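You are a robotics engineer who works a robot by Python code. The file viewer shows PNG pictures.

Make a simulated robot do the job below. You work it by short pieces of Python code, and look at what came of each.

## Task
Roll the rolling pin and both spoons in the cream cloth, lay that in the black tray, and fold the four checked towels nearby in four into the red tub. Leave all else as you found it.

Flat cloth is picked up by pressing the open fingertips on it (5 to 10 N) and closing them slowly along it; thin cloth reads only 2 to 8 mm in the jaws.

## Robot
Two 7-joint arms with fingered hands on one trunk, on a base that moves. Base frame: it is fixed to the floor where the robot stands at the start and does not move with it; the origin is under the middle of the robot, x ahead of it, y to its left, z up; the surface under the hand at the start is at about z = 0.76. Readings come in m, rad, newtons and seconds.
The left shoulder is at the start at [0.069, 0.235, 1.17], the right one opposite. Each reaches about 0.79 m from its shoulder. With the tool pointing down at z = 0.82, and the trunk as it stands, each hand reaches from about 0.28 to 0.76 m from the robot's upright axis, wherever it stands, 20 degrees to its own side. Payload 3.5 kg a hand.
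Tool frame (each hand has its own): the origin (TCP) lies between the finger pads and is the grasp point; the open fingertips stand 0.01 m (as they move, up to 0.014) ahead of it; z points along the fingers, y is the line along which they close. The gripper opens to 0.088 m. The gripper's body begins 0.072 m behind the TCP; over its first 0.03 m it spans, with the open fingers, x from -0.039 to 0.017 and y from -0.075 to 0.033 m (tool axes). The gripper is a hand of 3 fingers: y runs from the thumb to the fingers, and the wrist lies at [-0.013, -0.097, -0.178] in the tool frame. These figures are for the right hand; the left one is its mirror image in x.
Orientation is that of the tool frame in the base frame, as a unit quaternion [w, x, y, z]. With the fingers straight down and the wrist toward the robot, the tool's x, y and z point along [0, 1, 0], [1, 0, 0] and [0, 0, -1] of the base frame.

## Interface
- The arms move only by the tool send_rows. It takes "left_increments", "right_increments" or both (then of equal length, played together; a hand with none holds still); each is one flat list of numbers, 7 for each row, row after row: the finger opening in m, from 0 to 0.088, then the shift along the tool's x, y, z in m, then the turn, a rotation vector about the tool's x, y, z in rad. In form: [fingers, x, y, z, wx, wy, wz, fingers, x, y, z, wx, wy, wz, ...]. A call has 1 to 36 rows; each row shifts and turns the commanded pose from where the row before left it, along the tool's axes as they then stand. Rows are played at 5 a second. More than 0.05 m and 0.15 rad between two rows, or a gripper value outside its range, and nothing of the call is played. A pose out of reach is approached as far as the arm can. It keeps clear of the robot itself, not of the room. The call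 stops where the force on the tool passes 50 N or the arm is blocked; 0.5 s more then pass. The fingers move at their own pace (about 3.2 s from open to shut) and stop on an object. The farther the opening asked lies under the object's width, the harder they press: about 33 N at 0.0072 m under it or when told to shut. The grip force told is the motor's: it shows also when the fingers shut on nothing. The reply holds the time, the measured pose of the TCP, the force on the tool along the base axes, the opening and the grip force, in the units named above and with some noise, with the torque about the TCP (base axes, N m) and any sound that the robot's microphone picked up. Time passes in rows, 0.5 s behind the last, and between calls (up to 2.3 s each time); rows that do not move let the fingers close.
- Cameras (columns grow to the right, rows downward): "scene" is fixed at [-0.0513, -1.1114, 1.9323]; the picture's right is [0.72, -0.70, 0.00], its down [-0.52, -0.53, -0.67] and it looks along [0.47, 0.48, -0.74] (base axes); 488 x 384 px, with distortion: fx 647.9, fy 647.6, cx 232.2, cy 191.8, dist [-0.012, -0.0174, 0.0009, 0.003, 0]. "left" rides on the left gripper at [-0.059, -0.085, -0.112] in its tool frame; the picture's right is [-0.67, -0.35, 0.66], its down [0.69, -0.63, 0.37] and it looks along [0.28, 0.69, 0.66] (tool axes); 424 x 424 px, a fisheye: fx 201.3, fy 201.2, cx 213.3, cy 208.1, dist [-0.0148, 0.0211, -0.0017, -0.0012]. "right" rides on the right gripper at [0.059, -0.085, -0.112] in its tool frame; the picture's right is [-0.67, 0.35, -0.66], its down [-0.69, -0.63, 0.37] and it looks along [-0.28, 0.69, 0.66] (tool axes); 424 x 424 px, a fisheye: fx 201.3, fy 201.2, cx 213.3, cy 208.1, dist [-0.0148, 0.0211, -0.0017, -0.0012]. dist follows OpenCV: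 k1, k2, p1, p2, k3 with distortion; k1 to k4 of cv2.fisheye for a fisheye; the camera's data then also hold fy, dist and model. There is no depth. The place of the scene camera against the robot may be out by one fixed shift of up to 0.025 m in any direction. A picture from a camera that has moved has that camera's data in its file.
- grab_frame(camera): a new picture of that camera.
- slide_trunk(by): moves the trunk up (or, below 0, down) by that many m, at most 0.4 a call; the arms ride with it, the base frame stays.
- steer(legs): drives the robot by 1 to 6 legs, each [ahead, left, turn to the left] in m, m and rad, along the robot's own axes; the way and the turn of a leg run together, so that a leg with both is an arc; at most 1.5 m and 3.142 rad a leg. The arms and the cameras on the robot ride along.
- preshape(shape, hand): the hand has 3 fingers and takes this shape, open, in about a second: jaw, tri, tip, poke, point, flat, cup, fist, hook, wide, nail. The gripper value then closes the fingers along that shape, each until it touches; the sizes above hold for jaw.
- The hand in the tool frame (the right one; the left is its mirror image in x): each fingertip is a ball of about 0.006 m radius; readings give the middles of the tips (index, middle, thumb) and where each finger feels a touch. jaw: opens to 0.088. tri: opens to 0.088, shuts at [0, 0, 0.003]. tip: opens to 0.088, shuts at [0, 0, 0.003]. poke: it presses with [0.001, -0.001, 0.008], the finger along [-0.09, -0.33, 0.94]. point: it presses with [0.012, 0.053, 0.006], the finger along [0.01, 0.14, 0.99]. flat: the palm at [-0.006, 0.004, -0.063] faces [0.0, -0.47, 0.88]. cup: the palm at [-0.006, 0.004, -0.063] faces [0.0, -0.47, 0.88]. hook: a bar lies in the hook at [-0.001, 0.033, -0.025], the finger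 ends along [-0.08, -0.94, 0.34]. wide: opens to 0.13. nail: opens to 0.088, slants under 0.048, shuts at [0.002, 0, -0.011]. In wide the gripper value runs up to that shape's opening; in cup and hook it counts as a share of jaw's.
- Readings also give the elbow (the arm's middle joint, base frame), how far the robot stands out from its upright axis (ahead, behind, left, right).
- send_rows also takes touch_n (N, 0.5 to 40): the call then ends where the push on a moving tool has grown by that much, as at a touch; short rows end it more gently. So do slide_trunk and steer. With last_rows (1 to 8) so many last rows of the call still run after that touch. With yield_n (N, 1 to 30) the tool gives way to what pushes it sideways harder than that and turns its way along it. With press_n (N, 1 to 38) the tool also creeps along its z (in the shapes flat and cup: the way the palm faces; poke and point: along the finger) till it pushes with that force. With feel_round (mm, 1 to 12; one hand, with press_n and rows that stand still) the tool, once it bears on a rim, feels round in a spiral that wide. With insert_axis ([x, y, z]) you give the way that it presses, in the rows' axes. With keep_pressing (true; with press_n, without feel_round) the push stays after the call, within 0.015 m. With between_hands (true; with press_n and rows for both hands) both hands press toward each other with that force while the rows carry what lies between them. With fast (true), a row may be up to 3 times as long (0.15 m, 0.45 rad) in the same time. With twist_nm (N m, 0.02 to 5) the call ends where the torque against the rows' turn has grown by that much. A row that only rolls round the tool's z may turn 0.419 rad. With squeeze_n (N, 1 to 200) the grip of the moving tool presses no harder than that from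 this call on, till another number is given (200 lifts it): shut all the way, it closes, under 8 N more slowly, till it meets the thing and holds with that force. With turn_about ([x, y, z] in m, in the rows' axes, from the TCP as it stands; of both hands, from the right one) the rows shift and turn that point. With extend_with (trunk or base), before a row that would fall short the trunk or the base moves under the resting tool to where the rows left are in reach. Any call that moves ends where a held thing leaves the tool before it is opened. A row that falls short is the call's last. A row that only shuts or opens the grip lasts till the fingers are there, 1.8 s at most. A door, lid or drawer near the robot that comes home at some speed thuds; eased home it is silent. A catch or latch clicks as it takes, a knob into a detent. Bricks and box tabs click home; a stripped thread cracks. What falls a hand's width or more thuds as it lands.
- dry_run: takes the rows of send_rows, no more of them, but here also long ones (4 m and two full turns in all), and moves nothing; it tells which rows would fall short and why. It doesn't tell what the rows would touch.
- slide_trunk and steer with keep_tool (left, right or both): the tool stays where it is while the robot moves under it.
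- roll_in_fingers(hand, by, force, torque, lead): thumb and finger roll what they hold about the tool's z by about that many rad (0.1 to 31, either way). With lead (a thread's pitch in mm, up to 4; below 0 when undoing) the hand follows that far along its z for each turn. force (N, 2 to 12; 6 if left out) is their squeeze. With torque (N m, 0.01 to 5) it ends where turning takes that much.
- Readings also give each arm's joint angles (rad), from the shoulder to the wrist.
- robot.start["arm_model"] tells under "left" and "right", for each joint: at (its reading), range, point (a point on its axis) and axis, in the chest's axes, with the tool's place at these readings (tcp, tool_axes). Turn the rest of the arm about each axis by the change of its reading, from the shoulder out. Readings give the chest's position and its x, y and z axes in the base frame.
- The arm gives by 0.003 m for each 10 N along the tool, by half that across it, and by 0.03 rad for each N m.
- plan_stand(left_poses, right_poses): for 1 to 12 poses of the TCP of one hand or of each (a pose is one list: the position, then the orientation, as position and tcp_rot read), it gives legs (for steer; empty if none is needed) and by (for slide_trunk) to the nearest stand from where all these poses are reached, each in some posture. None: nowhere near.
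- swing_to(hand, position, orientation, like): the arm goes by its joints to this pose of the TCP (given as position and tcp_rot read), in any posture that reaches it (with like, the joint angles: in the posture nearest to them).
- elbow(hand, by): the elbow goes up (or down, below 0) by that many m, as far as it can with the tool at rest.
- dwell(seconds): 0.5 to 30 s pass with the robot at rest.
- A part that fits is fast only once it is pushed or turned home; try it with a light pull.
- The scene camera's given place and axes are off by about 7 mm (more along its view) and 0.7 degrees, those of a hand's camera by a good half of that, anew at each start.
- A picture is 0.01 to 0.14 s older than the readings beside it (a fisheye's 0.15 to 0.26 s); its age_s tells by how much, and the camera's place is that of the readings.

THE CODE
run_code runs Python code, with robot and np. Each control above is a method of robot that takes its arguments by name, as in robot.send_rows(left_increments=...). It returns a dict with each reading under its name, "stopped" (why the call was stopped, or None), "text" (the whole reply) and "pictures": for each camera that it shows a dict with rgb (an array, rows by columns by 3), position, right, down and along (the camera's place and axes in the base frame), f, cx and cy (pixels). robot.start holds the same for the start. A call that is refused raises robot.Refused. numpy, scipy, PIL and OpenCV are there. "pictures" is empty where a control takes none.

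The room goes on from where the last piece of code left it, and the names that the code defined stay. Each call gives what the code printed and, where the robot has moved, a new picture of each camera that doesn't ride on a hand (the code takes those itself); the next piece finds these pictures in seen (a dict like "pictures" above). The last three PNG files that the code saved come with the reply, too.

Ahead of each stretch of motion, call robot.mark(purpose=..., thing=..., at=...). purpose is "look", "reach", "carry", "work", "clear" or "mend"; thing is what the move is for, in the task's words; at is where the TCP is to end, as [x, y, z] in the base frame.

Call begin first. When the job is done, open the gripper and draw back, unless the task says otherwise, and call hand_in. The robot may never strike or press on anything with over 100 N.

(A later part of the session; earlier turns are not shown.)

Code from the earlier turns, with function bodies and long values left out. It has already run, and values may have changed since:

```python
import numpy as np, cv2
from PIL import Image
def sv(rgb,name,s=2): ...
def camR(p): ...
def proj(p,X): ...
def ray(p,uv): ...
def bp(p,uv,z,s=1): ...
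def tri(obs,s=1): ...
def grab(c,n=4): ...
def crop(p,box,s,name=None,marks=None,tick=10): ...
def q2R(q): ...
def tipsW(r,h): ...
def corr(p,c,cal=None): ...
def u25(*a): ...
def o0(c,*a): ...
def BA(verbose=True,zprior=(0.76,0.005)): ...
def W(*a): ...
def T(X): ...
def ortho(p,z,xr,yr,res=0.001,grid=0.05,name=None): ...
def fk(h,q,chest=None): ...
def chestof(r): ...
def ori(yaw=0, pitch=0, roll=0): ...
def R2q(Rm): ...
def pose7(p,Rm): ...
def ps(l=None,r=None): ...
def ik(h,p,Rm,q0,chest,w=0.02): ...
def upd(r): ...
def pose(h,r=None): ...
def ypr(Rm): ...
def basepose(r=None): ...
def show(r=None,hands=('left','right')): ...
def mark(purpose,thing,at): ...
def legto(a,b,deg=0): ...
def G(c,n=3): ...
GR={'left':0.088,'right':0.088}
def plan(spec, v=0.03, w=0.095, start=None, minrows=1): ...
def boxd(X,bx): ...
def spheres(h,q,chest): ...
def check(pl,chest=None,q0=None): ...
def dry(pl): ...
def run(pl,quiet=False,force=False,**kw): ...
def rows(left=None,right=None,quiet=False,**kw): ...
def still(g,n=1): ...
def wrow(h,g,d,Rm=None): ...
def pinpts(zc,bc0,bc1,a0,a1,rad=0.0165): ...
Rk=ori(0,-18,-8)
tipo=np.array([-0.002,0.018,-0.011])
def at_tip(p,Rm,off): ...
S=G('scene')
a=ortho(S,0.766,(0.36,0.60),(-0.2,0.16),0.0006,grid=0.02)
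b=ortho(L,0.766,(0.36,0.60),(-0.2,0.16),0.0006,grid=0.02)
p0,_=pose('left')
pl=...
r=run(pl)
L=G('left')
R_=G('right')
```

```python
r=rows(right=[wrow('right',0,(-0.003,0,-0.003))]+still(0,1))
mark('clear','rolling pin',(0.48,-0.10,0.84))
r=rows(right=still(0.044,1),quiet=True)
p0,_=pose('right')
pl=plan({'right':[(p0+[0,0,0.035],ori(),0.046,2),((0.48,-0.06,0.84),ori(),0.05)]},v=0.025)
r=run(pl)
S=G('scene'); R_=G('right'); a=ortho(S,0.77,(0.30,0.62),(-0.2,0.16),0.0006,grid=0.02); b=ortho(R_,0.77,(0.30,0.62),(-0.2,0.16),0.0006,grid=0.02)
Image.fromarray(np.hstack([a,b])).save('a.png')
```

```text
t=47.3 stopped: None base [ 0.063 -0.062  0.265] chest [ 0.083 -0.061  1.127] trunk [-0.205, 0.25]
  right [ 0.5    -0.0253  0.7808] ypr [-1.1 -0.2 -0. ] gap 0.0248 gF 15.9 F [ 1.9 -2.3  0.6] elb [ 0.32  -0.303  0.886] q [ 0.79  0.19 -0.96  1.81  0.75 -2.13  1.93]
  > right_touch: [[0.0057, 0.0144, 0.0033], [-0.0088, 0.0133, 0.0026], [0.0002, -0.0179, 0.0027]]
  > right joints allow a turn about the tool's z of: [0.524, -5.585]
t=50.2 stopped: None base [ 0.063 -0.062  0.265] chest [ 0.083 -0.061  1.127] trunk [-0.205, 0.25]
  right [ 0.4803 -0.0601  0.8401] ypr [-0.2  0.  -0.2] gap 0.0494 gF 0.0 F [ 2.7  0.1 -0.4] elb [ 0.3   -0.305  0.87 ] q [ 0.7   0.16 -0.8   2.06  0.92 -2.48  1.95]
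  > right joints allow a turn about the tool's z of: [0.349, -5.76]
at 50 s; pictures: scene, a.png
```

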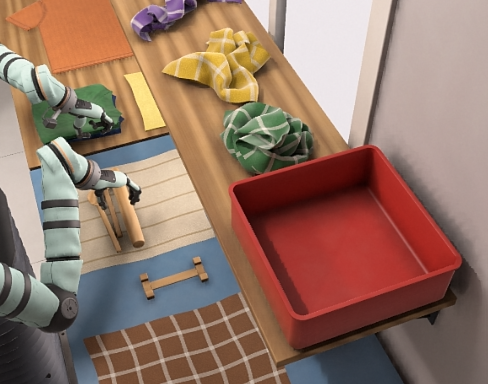

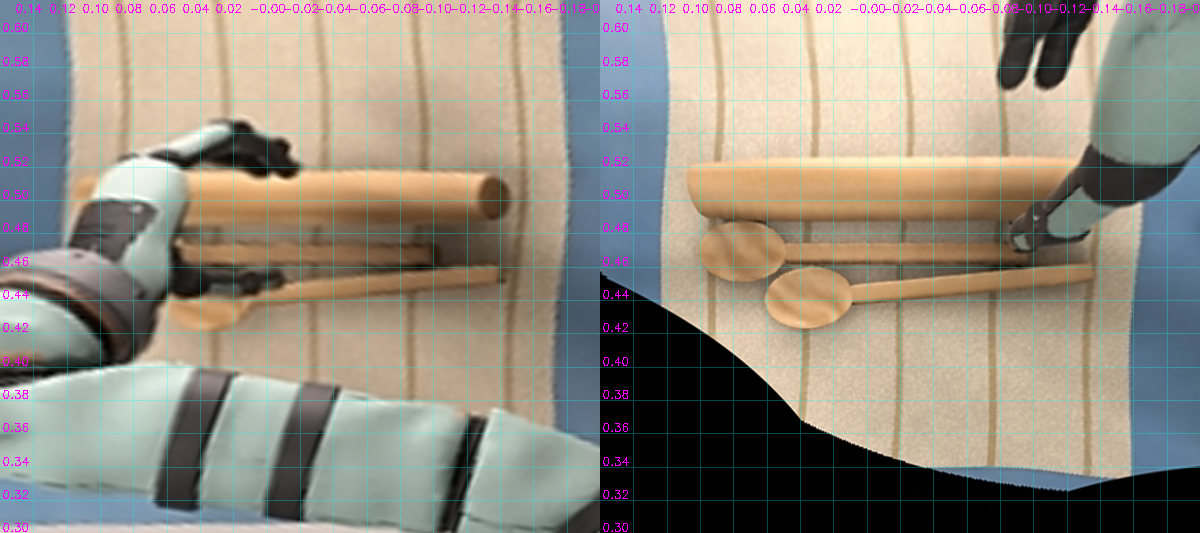

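```python
mark('reach','cream cloth',(0.35,-0.13,0.765))
r=upd(robot.steer(legs=[legto(-0.005,-0.017)]))
r=upd(robot.preshape(shape='jaw',hand='left')); GR['left']=0.088; show()
S=G('scene'); R_=G('right'); L=G('left')
ims=[ortho(p,0.761,(0.28,0.56),(-0.2,0.18),0.0008,grid=0.02) for p in (S,R_,L)]
Image.fromarray(np.hstack(ims)).save('a.png')
```

```text
t=52.8 stopped: None base [-0.008 -0.016 -0.193] chest [ 0.016 -0.016  1.127] trunk [-0.205, 0.25]
  left [0.4138 0.208  0.8396] ypr [-0.6  0.1 -0.1] gap 0.0772 gF 0.0 F [0.9 1.4 0. ] elb [0.173 0.47  0.988] q [ 0.51  1.09 -0.61  2.39  1.04 -1.74  1.66]
  right [ 0.4129 -0.0182  0.8401] ypr [-0.7  0.2  0.1] gap 0.0497 gF 0.0 F [ 1.5  1.7 -0.3] elb [ 0.231 -0.262  0.87 ] q [ 0.7   0.17 -0.8   2.07  0.91 -2.48  1.95]
at 53 s; pictures: scene, a.png
```

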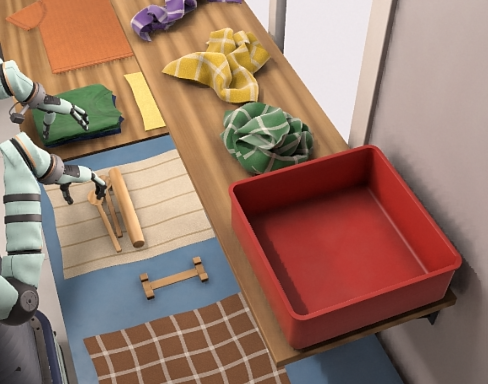

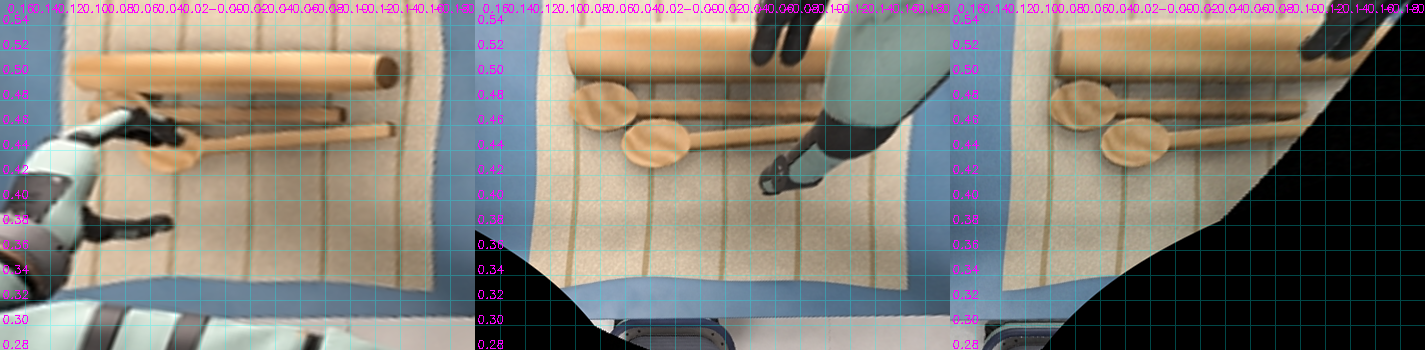

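```python
RL,RR=ori(-88),ori(88)
pl=plan({'left':[((0.36,0.115,0.81),ori(-70),0.038),((0.346,0.100,0.778),RL,0.038,3)],'right':[((0.36,-0.125,0.81),ori(70),0.038),((0.346,-0.130,0.778),RR,0.038,3)]},v=0.025,w=0.11)
for h in pl: pl[h]['rows'][:,0]=0.038
print(dry(pl)); check(pl)
pl2=plan({'left':[((0.36,0.115,0.81),ori(-70),0.038),((0.346,0.100,0.778),RL,0.038,3),((0.45,0.085,0.85),ori(-88,0,-15)),((0.53,0.085,0.78),ori(-88,0,-30))],'right':[((0.36,-0.125,0.81),ori(70),0.038),((0.346,-0.130,0.778),RR,0.038,3),((0.45,-0.115,0.85),ori(88,0,15)),((0.53,-0.115,0.78),ori(88,0,30))]},v=0.025,w=0.11)
print(dry(pl2)); check(pl2); print(pl2['right']['R'][-1][:,2],pl2['left']['R'][-1][:,2])
```

```text
every row is in reach
left rows 15 ikerr 0.0000 q [ 0.64  0.98 -0.85  2.13  1.59 -1.18 -0.19] {'table': (0.04, 'finger', 15)}
right rows 15 ikerr 0.0000 q [ 0.49  0.82 -0.63  2.12  1.61 -1.43 -0.19] {'table': (0.04, 'finger', 15)}
every row is in reach
left rows 24 ikerr 0.0002 q [ 1.3   0.31 -0.82  0.33  2.44 -1.97 -0.58] {'shelf': (0.038, 'wrist', 21), 'table': (0.037, 'finger', 24)}
right rows 24 ikerr 0.0005 q [ 1.33  0.25 -0.67  0.21  2.3  -2.01 -0.62] {'shelf': (0.038, 'wrist', 21), 'table': (0.037, 'finger', 24)}
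[-0.4997  0.0174 -0.866 ] [-0.4997 -0.0174 -0.866 ]
at 55 s; pictures: scene
```

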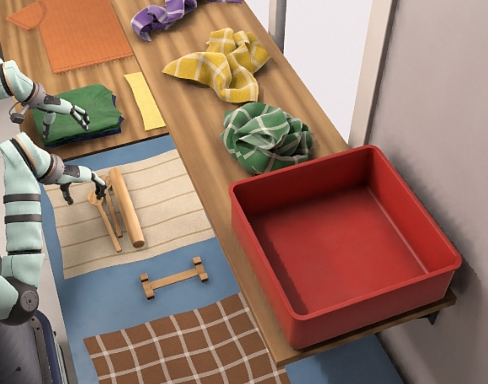

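```python
mark('reach','cream cloth',(0.346,-0.13,0.77))
r=run(pl)
r=rows(left=still(0.038,6),right=still(0.038,6),press_n=7)
for h in ('left','right'): print(T(tipsW(r,h)))
L=G('left'); R_=G('right'); Image.fromarray(np.hstack([crop(L,(110,120,330,340),3,marks=proj(L,tipsW(r,'left'))),crop(R_,(94,120,314,340),3,marks=proj(R_,tipsW(r,'right')))])).save('a.png')
```

```text
t=59.4 stopped: None base [-0.008 -0.016 -0.193] chest [ 0.016 -0.017  1.127] trunk [-0.205, 0.25]
  left [0.346  0.0989 0.7782] ypr [-88.3   0.   -0.1] gap 0.0378 gF 0.0 F [0.8 2.  0.5] elb [0.214 0.446 0.986] q [ 0.7   1.02 -0.93  2.14  1.59 -1.1  -0.2 ]
  right [ 0.3465 -0.1301  0.7774] ypr [88.1  0.4  0.1] gap 0.0354 gF 0.1 F [2.4 2.  0.8] elb [ 0.201 -0.472  0.961] q [ 0.62  0.95 -0.82  2.13  1.6  -1.21 -0.19]
  > left joints allow a turn about the tool's z of: [4.189, -2.443]
  > right joints allow a turn about the tool's z of: [2.269, -4.189]
t=61.1 stopped: None base [-0.008 -0.016 -0.193] chest [ 0.015 -0.018  1.127] trunk [-0.205, 0.25]
  left [0.3454 0.0991 0.7703] ypr [-88.3   0.1   0. ] gap 0.0383 gF 0.0 F [-0.5  1.   7.8] elb [0.213 0.445 0.982] q [ 0.69  1.01 -0.94  2.12  1.58 -1.09 -0.22]
  right [ 0.3459 -0.1297  0.7707] ypr [88.1  0.4 -0. ] gap 0.0389 gF 0.1 F [3.1 1.3 7. ] elb [ 0.2   -0.471  0.958] q [ 0.61  0.94 -0.83  2.11  1.58 -1.2  -0.21]
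  > left_mean force: [0.51, 1.26, 3.46]
  > right_mean force: [3.3, -0.34, 3.7]
  > left joints allow a turn about the tool's z of: [4.014, -2.443]
  > right joints allow a turn about the tool's z of: [2.269, -4.189]
[[0.3408 0.0742 0.7675]
 [0.3552 0.0756 0.7678]
 [0.3437 0.1237 0.7676]]
[[ 0.3416 -0.1056  0.7674]
 [ 0.3565 -0.1056  0.7688]
 [ 0.3454 -0.1558  0.7693]]
at 61 s; pictures: scene, a.png
```

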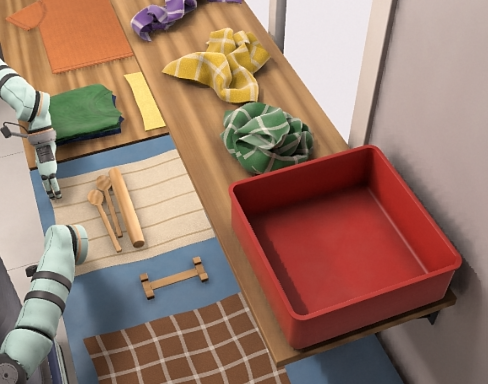

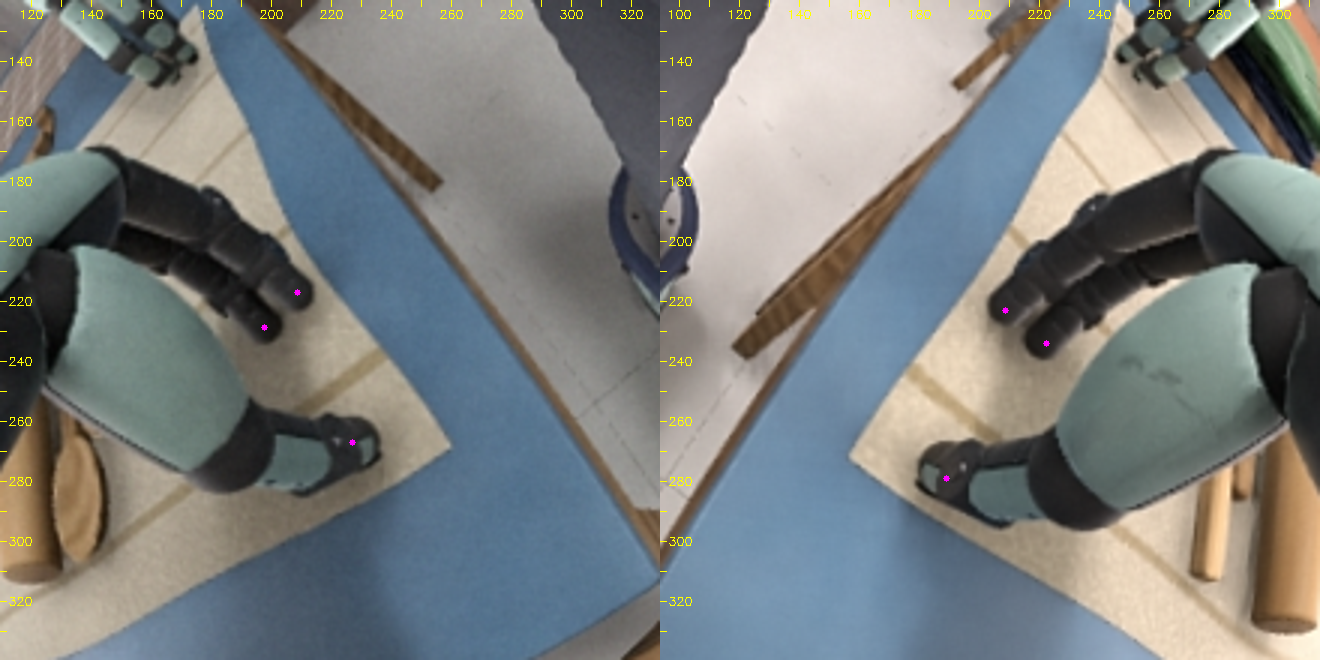

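```python
cl=[[g,0,0.0024,0,0,0,0] for g in (0.032,0.0265,0.021,0.0155,0.010,0.0,0.0)]+still(0,2)
r=rows(left=cl,right=cl,press_n=7,squeeze_n=18)
def hv(name='a.png',box=None,s=3):
    global L,R_
    L=G('left'); R_=G('right'); b=box or (110,120,330,340)
    Image.fromarray(np.hstack([crop(L,b,s),crop(R_,(424-b[2],b[1],424-b[0],b[3]),s)])).save(name)
hv()
```

```text
t=63.4 stopped: None base [-0.008 -0.016 -0.193] chest [ 0.014 -0.018  1.127] trunk [-0.205, 0.25]
  left [0.3452 0.0818 0.7697] ypr [-88.4   0.1  -0.1] gap 0.0084 gF 18.2 F [-2.1  3.3  9.5] elb [0.221 0.433 0.974] q [ 0.71  0.96 -0.96  2.11  1.54 -1.1  -0.16]
  right [ 0.3464 -0.1128  0.7704] ypr [88.   0.2 -0.2] gap 0.0057 gF 17.8 F [ 2.3 -2.8  7.4] elb [ 0.209 -0.459  0.951] q [ 0.64  0.89 -0.86  2.1   1.54 -1.22 -0.15]
  > left_mean force: [0.67, 3.25, 7.44]
  > right_mean force: [1.35, -3.66, 8.24]
  > left joints allow a turn about the tool's z of: [4.189, -2.269]
  > right joints allow a turn about the tool's z of: [2.269, -4.189]
at 64 s; pictures: scene, a.png
```

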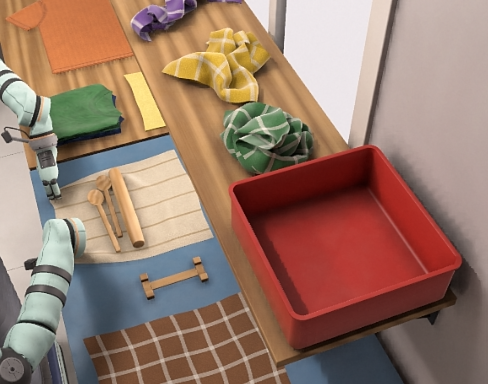

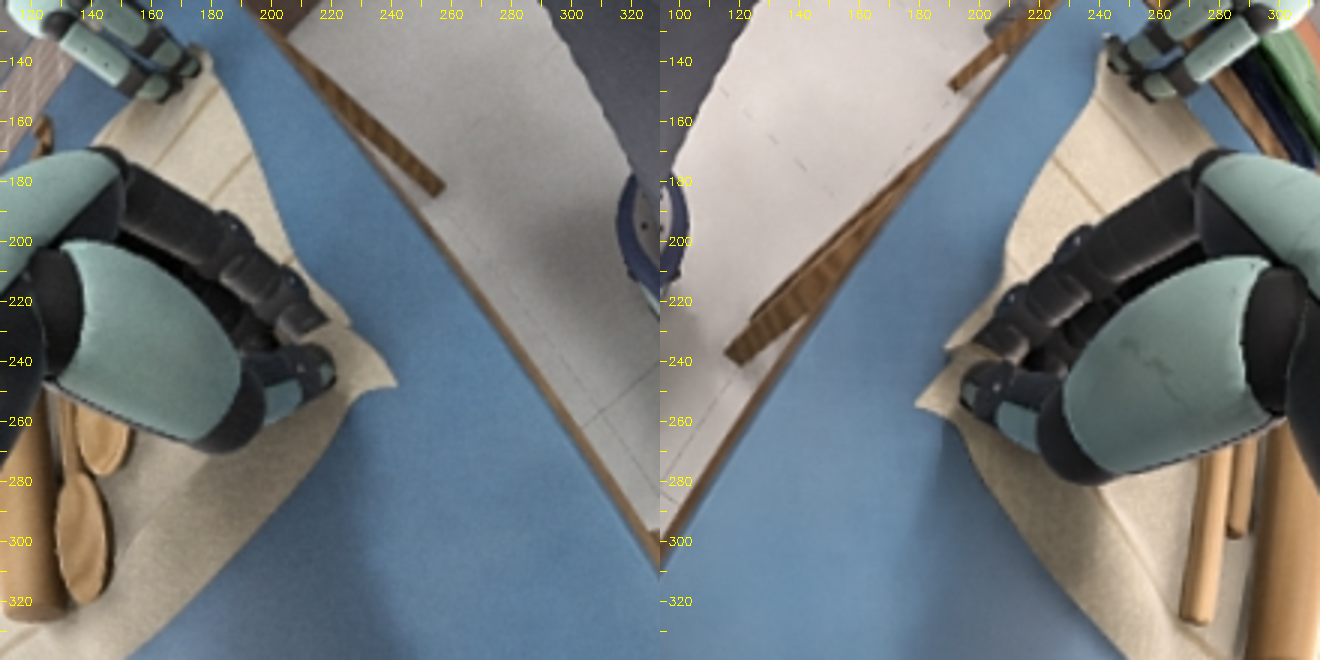

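```python
mark('work','cream cloth',(0.53,-0.113,0.79))
pl=plan({'left':[((0.355,0.082,0.80),None,0),((0.39,0.083,0.83),ori(-88,0,-5),0)],'right':[((0.355,-0.113,0.80),None,0),((0.39,-0.114,0.83),ori(88,0,5),0)]},v=0.014)
r=run(pl); hv(box=(40,60,380,400),s=2)
S=G('scene'); crop(S,(20,130,240,300),5,'b.png');
```

```text
t=65.4 stopped: None base [-0.008 -0.016 -0.193] chest [ 0.016 -0.017  1.127] trunk [-0.205, 0.25]
  left [0.3908 0.0839 0.8275] ypr [-87.9  -0.   -4.8] gap 0.0057 gF 18.0 F [-1.2  1.3 -0.6] elb [0.261 0.426 1.013] q [ 0.91  0.99 -0.93  2.    1.87 -1.22 -0.16]
  right [ 0.3905 -0.1139  0.8274] ypr [88.2  0.1  5.1] gap 0.0043 gF 17.8 F [ 1.4 -1.   0.2] elb [ 0.255 -0.451  0.991] q [ 0.85  0.92 -0.84  1.99  1.86 -1.33 -0.13]
  > left joints allow a turn about the tool's z of: [4.189, -1.92]
  > right joints allow a turn about the tool's z of: [1.745, -4.189]
at 66 s; pictures: scene, a.png, b.png
```

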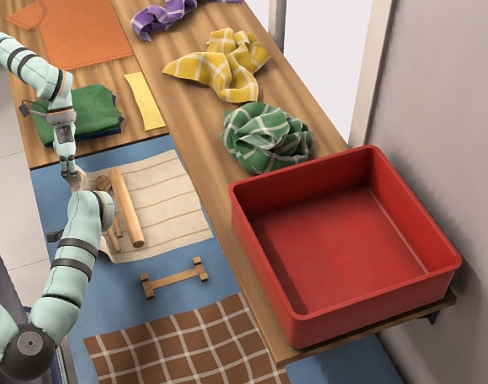

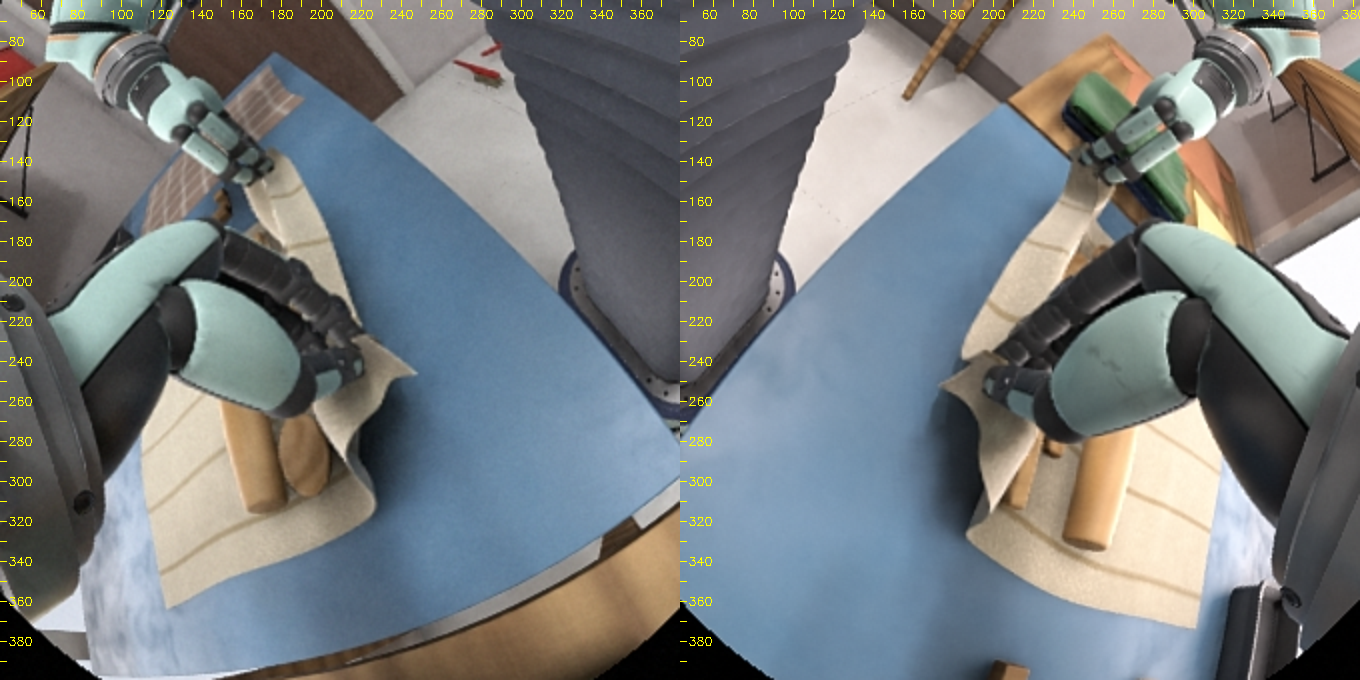

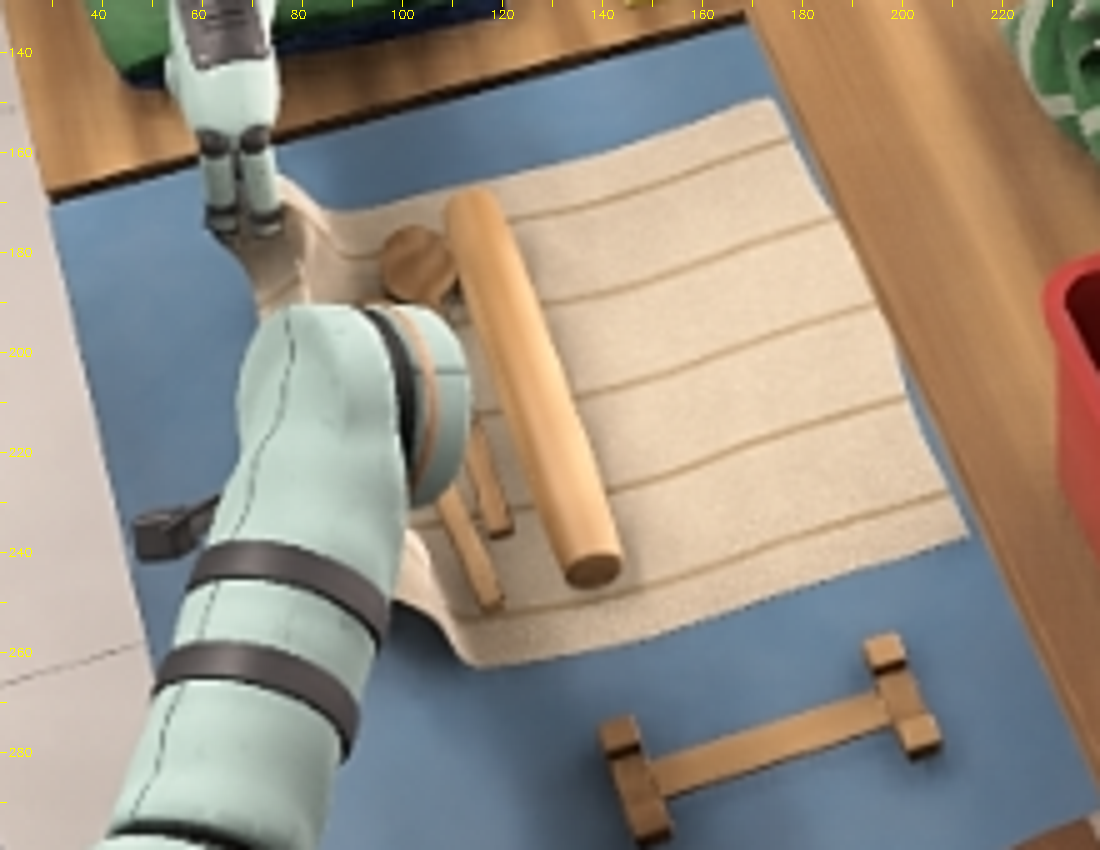

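```python
pl=plan({'left':[((0.455,0.087,0.838),ori(-88,0,-18),0),((0.505,0.09,0.822),ori(-88,0,-34),0)],'right':[((0.455,-0.118,0.838),ori(88,0,18),0),((0.505,-0.121,0.822),ori(88,0,34),0)]},v=0.014)
print(dry(pl)); check(pl)
r=run(pl); hv(box=(40,60,380,400),s=2)
S=G('scene'); crop(S,(20,130,240,300),5,'b.png');
```

```text
every row is in reach
left rows 9 ikerr 0.0000 q [ 1.24  0.54 -0.97  0.8   2.63 -1.92 -0.33] {'shelf': (0.043, 'wrist', 6)}
right rows 9 ikerr 0.0000 q [ 1.22  0.5  -0.89  0.78  2.58 -1.96 -0.3 ] {'shelf': (0.043, 'wrist', 6)}
t=68.7 stopped: None base [-0.008 -0.016 -0.193] chest [ 0.018 -0.018  1.127] trunk [-0.205, 0.25]
  left [0.5049 0.0911 0.8208] ypr [-87.8  -0.2 -33.9] gap 0.0046 gF 18.6 F [ 0.2  0.8 -1. ] elb [0.346 0.297 1.025] q [ 1.24  0.57 -1.03  0.85  2.66 -1.87 -0.34]
  right [ 0.5049 -0.121   0.8216] ypr [88.  -0.2 33.8] gap 0.0041 gF 18.0 F [2.9 0.4 0.5] elb [ 0.344 -0.326  1.018] q [ 1.23  0.54 -0.95  0.84  2.6  -1.91 -0.31]
  > left joints allow a turn about the tool's z of: [0.175, -2.967]
  > right joints allow a turn about the tool's z of: [2.967, -0.175]
at 69 s; pictures: scene, a.png, b.png
```

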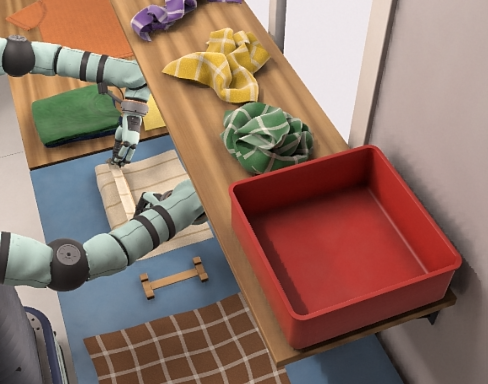

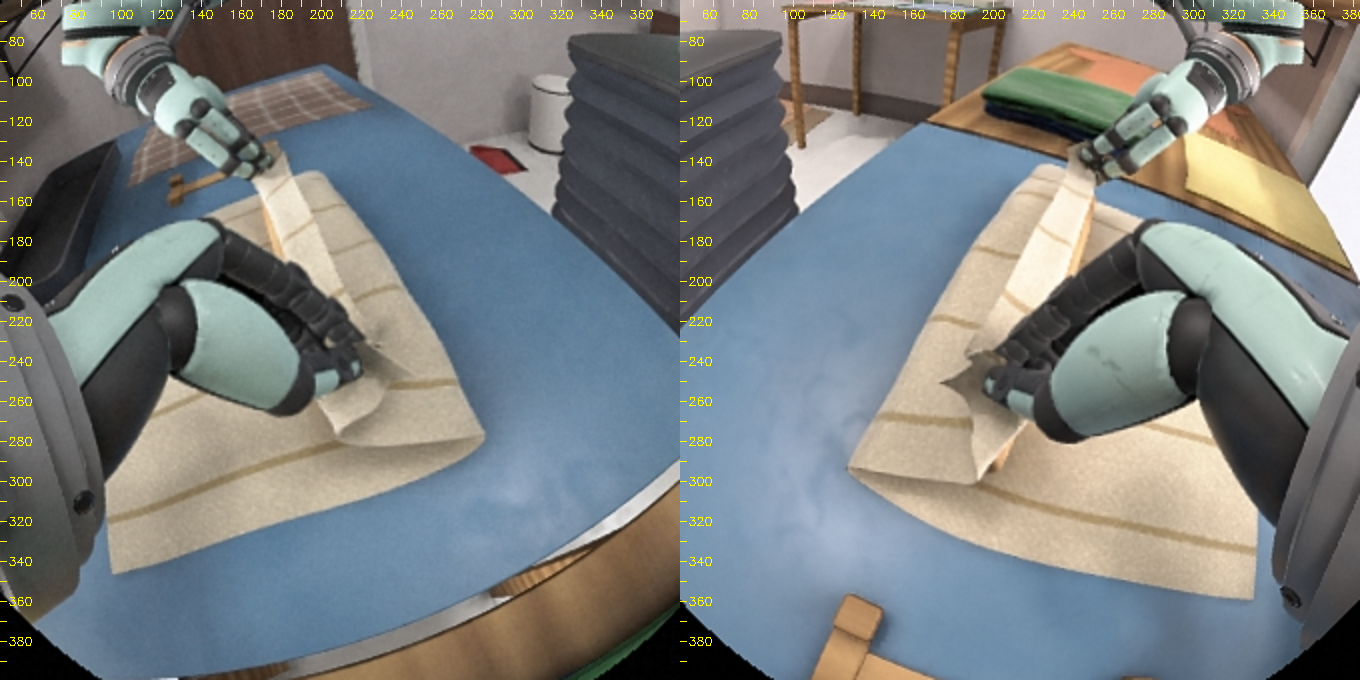

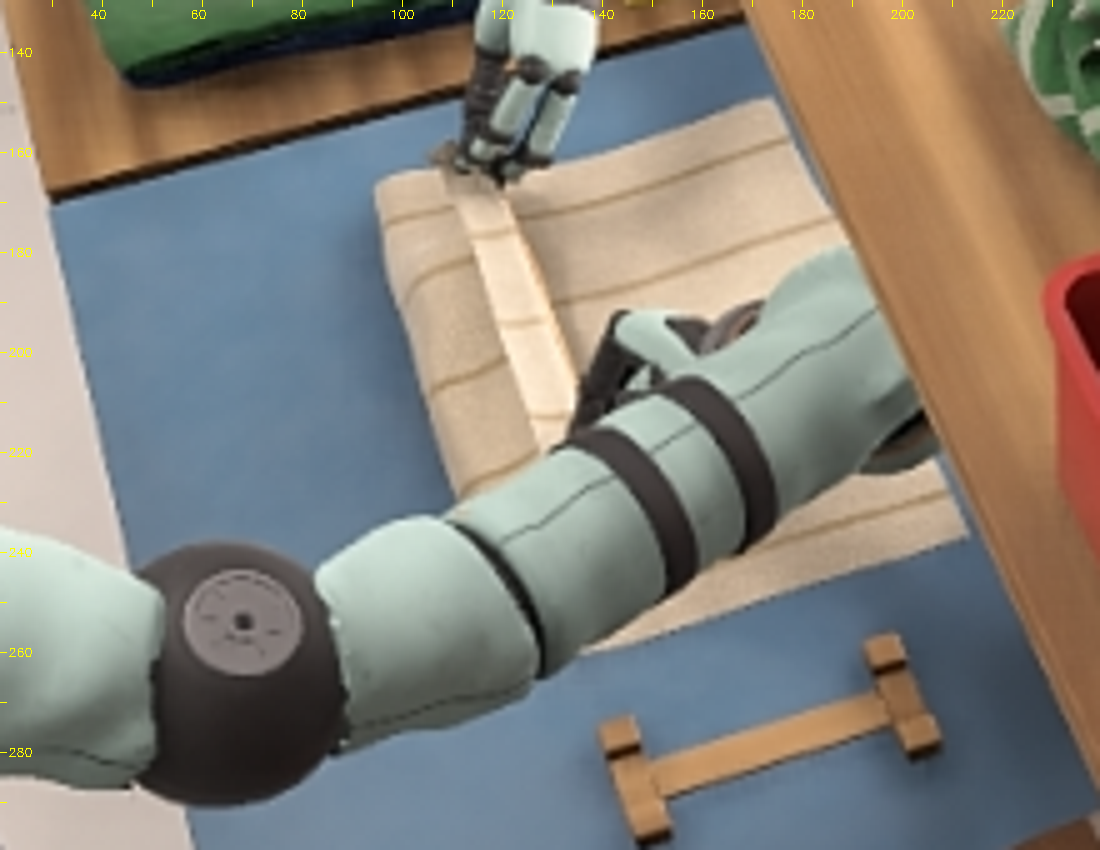

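```python
pl=plan({'left':[((0.526,0.09,0.808),ori(-88,0,-33),0),((0.535,0.09,0.787),ori(-88,0,-28),0)],'right':[((0.526,-0.121,0.808),ori(88,0,33),0),((0.535,-0.121,0.787),ori(88,0,28),0)]},v=0.01)
print(dry(pl)); check(pl)
r=run(pl); hv(box=(80,100,340,360),s=2.6)
S=G('scene'); crop(S,(20,130,240,300),5,'b.png');
```

```text
every row is in reach
left rows 5 ikerr 0.0000 q [ 1.3   0.41 -1.03  0.5   2.59 -1.86 -0.59] {'table': (0.045, 'finger', 5)}
right rows 5 ikerr 0.0001 q [ 1.29  0.38 -0.96  0.46  2.53 -1.89 -0.59] {'table': (0.045, 'finger', 5)}
t=70.7 stopped: None base [-0.008 -0.016 -0.193] chest [ 0.018 -0.018  1.126] trunk [-0.205, 0.25]
  left [0.5365 0.0893 0.7868] ypr [-88.2  -0.  -28. ] gap 0.0046 gF 18.2 F [1.4 2.6 1.4] elb [0.353 0.247 1.016] q [ 1.26  0.4  -0.88  0.52  2.47 -1.91 -0.54]
  right [ 0.5351 -0.1208  0.7864] ypr [87.9 -0.3 28.5] gap 0.0041 gF 18.4 F [4.7 1.9 1.9] elb [ 0.351 -0.277  1.012] q [ 1.25  0.37 -0.78  0.51  2.38 -1.95 -0.51]
  > left joints allow a turn about the tool's z of: [0.0, -2.793]
  > right joints allow a turn about the tool's z of: [2.793, 0.0]
at 71 s; pictures: scene, a.png, b.png
```

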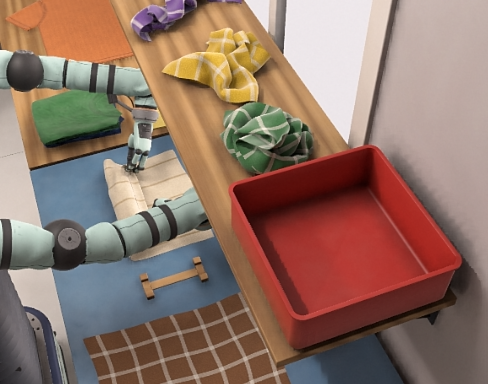

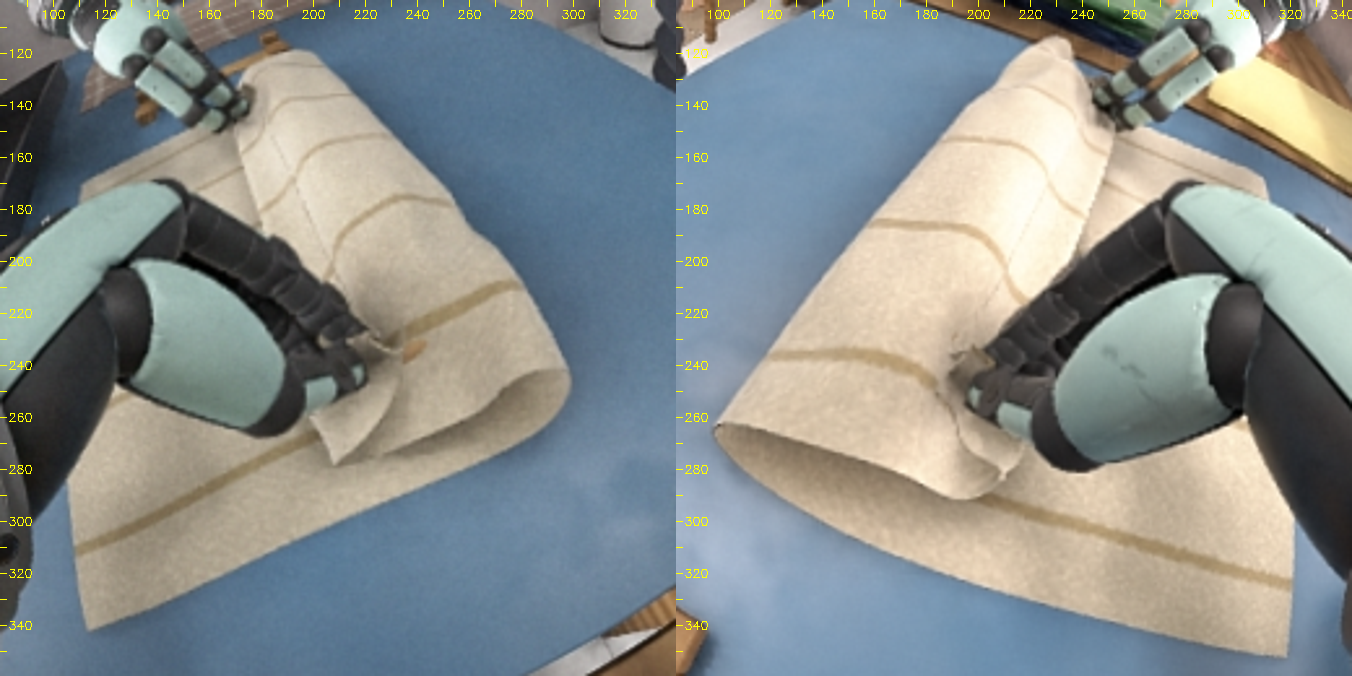

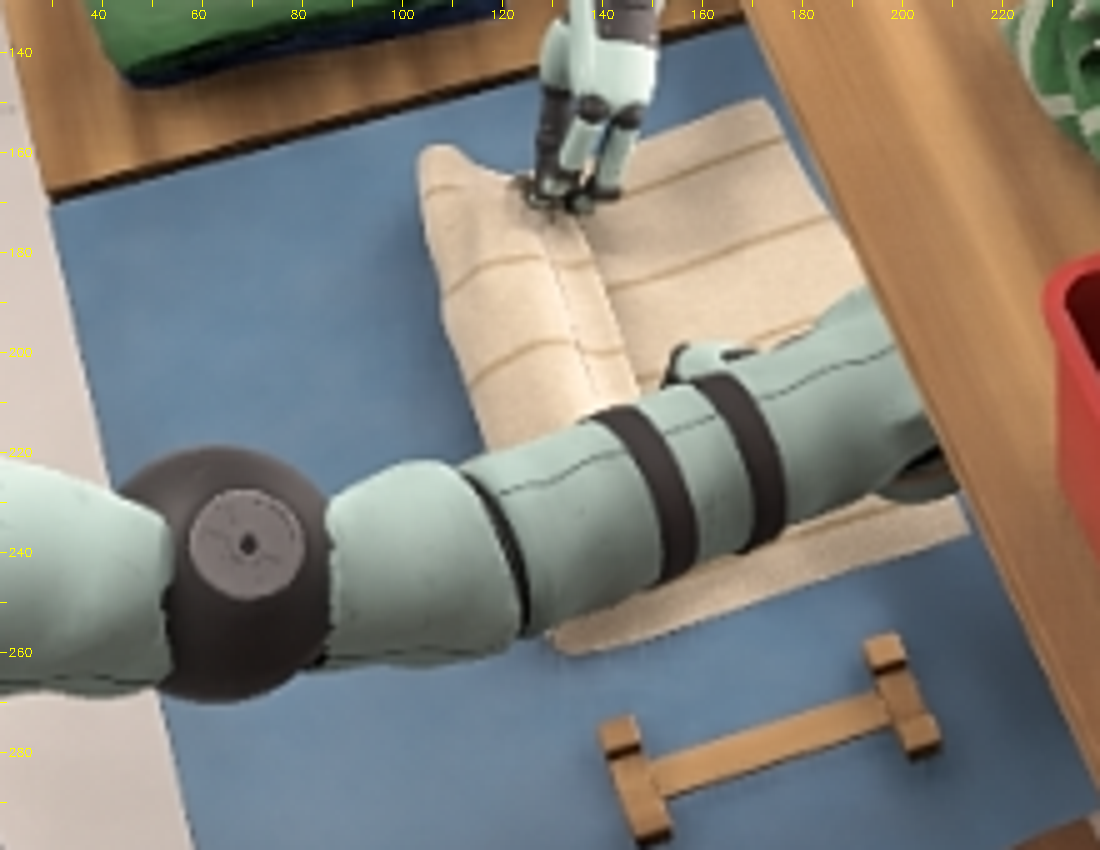

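```python
mark('clear','cream cloth',(0.47,-0.11,0.87))
r=rows(left=still(0.028,1),right=still(0.028,1),quiet=True)
pl=plan({'left':[((0.545,0.095,0.815),ori(-84,0,-22),0.04,2),((0.50,0.085,0.86),ori(-45,10,-5),0.07),((0.46,0.075,0.87),ori(-10,28,0),0.088)],
         'right':[((0.545,-0.126,0.815),ori(84,0,22),0.04,2),((0.50,-0.12,0.86),ori(45,10,5),0.07),((0.46,-0.105,0.87),ori(10,28,0),0.088)]},v=0.025,w=0.11)
print(dry(pl)); check(pl)
r=run(pl); hv(box=(40,40,380,400),s=2)
S=G('scene'); crop(S,(20,130,240,300),5,'b.png');
```

```text
every row is in reach
left rows 16 ikerr 0.0000 q [ 0.35  0.4  -0.59  2.3   0.2  -1.52  1.12] {'shelf': (0.04, 'wrist', 3), 'table': (0.045, 'finger', 0)}
right rows 16 ikerr 0.0000 q [ 0.31  0.32 -0.55  2.3   0.18 -1.49  1.02] {'shelf': (0.04, 'wrist', 3), 'table': (0.044, 'finger', 0)}
t=76.9 stopped: None base [-0.008 -0.016 -0.193] chest [ 0.016 -0.018  1.126] trunk [-0.205, 0.25]
  left [0.4606 0.0744 0.8701] ypr [-9.6 27.7 -0.7] gap 0.0853 gF 0.1 F [-1.   3.5  2. ] elb [0.183 0.36  0.881] q [ 0.49  0.59 -0.73  2.31  0.27 -1.59  1.41]
  right [ 0.4592 -0.1062  0.8707] ypr [10.  28.   0.2] gap 0.0821 gF 0.1 F [ 2.4  1.4 -0.7] elb [ 0.165 -0.376  0.863] q [ 0.44  0.5  -0.68  2.31  0.24 -1.57  1.28]
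  > left joints allow a turn about the tool's z of: [6.283, -1.047]
  > right joints allow a turn about the tool's z of: [0.873, -6.283]
at 77 s; pictures: scene, a.png, b.png
```

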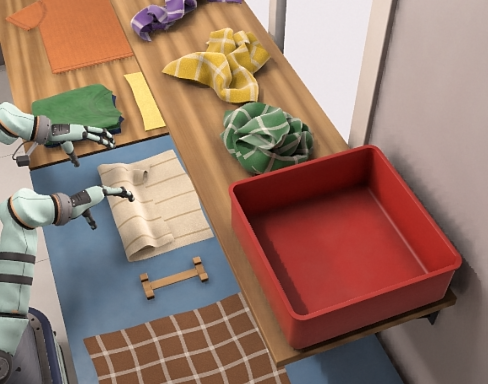

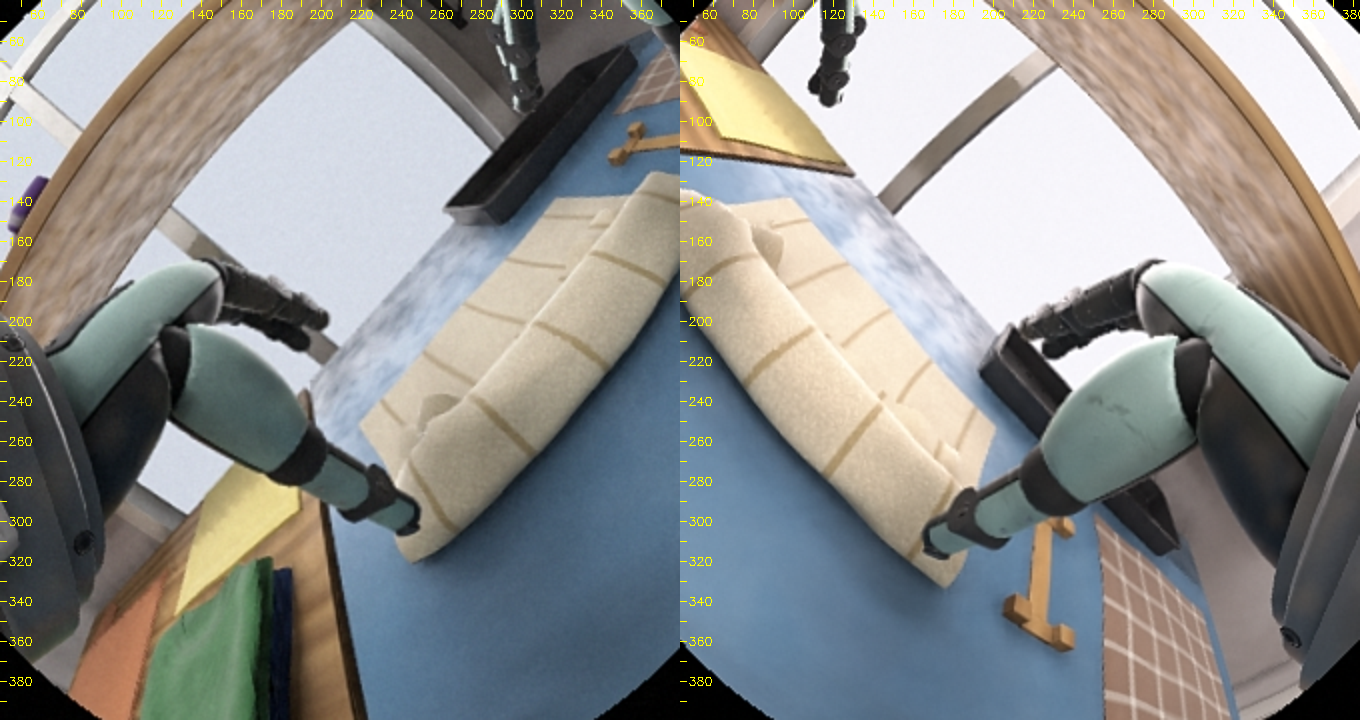

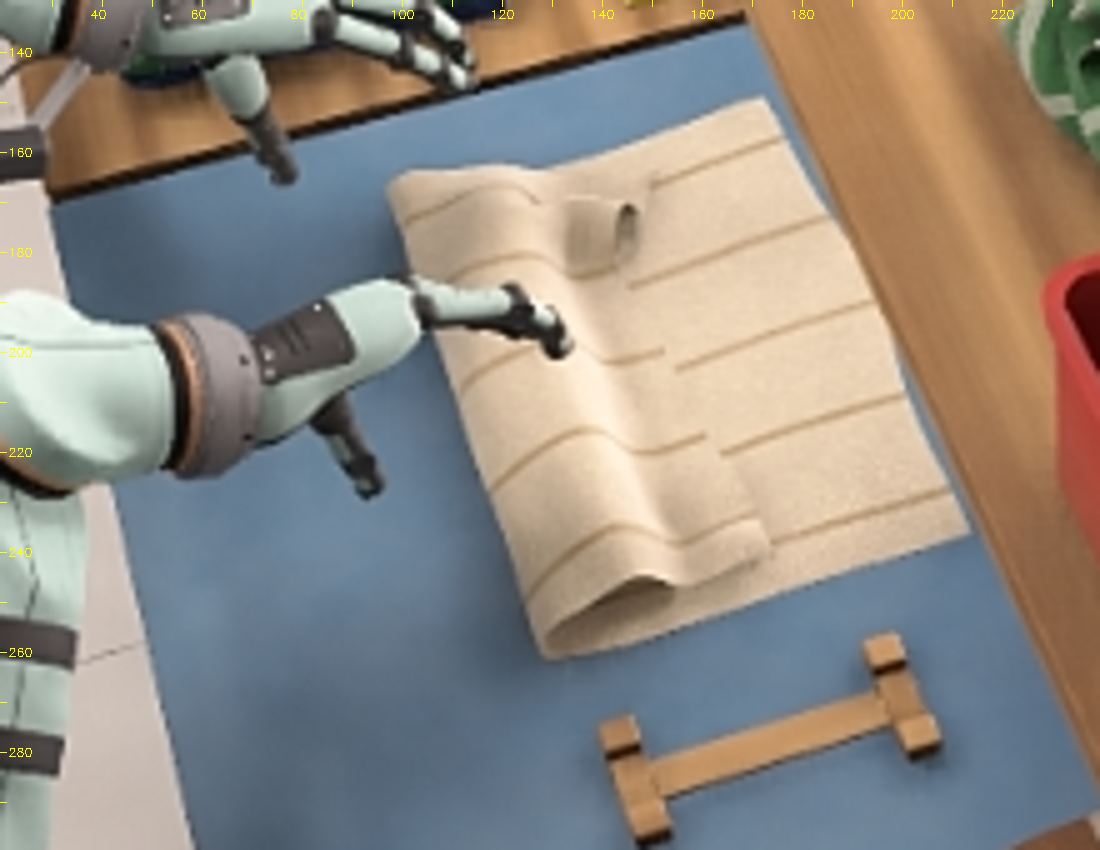

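```python
mark('reach','cream cloth roll',(0.44,-0.105,0.76))
r=upd(robot.preshape(shape='flat',hand='left')); r=upd(robot.preshape(shape='flat',hand='right')); show()
for h in ('left','right'): print(r[h+'_fingertips'], T(tipsW(r,h)), r[h+'_finger_gap'])
S=G('scene'); a=ortho(S,0.762,(0.40,0.70),(-0.2,0.17),0.0006,grid=0.02); b=ortho(S,0.795,(0.40,0.70),(-0.2,0.17),0.0006,grid=0.02)
Image.fromarray(np.hstack([a,b])).save('a.png'); hv('b.png',box=(40,40,380,400),s=2); crop(S,(0,100,220,270),5,'c.png');
```

```text
t=78.7 stopped: None base [-0.008 -0.016 -0.193] chest [ 0.016 -0.018  1.126] trunk [-0.205, 0.25]
  left [0.4606 0.0745 0.8701] ypr [-9.6 27.7 -0.7] gap 0.0 gF 0.1 F [-1.1  3.4  2.1] elb [0.183 0.36  0.881] q [ 0.49  0.59 -0.73  2.31  0.27 -1.59  1.41]
  right [ 0.4592 -0.106   0.8709] ypr [10.  28.   0.2] gap 0.0 gF 0.1 F [ 2.5  1.2 -0.6] elb [ 0.165 -0.375  0.863] q [ 0.44  0.5  -0.68  2.31  0.24 -1.57  1.28]
[[-0.0086, 0.0769, -0.0166], [0.0085, 0.0842, -0.0095], [-0.034, 0.047, -0.0392]] [[0.5187 0.0561 0.9207]
 [0.5313 0.0713 0.9176]
 [0.4779 0.0376 0.927 ]] 0.0
[[0.0095, 0.078, -0.0167], [-0.0091, 0.085, -0.013], [0.0433, 0.0414, -0.0366]] [[ 0.5177 -0.0861  0.9223]
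 [ 0.5287 -0.1031  0.9223]
 [ 0.4707 -0.0601  0.9228]] 0.0
at 79 s; pictures: scene, a.png, b.png, c.png
```

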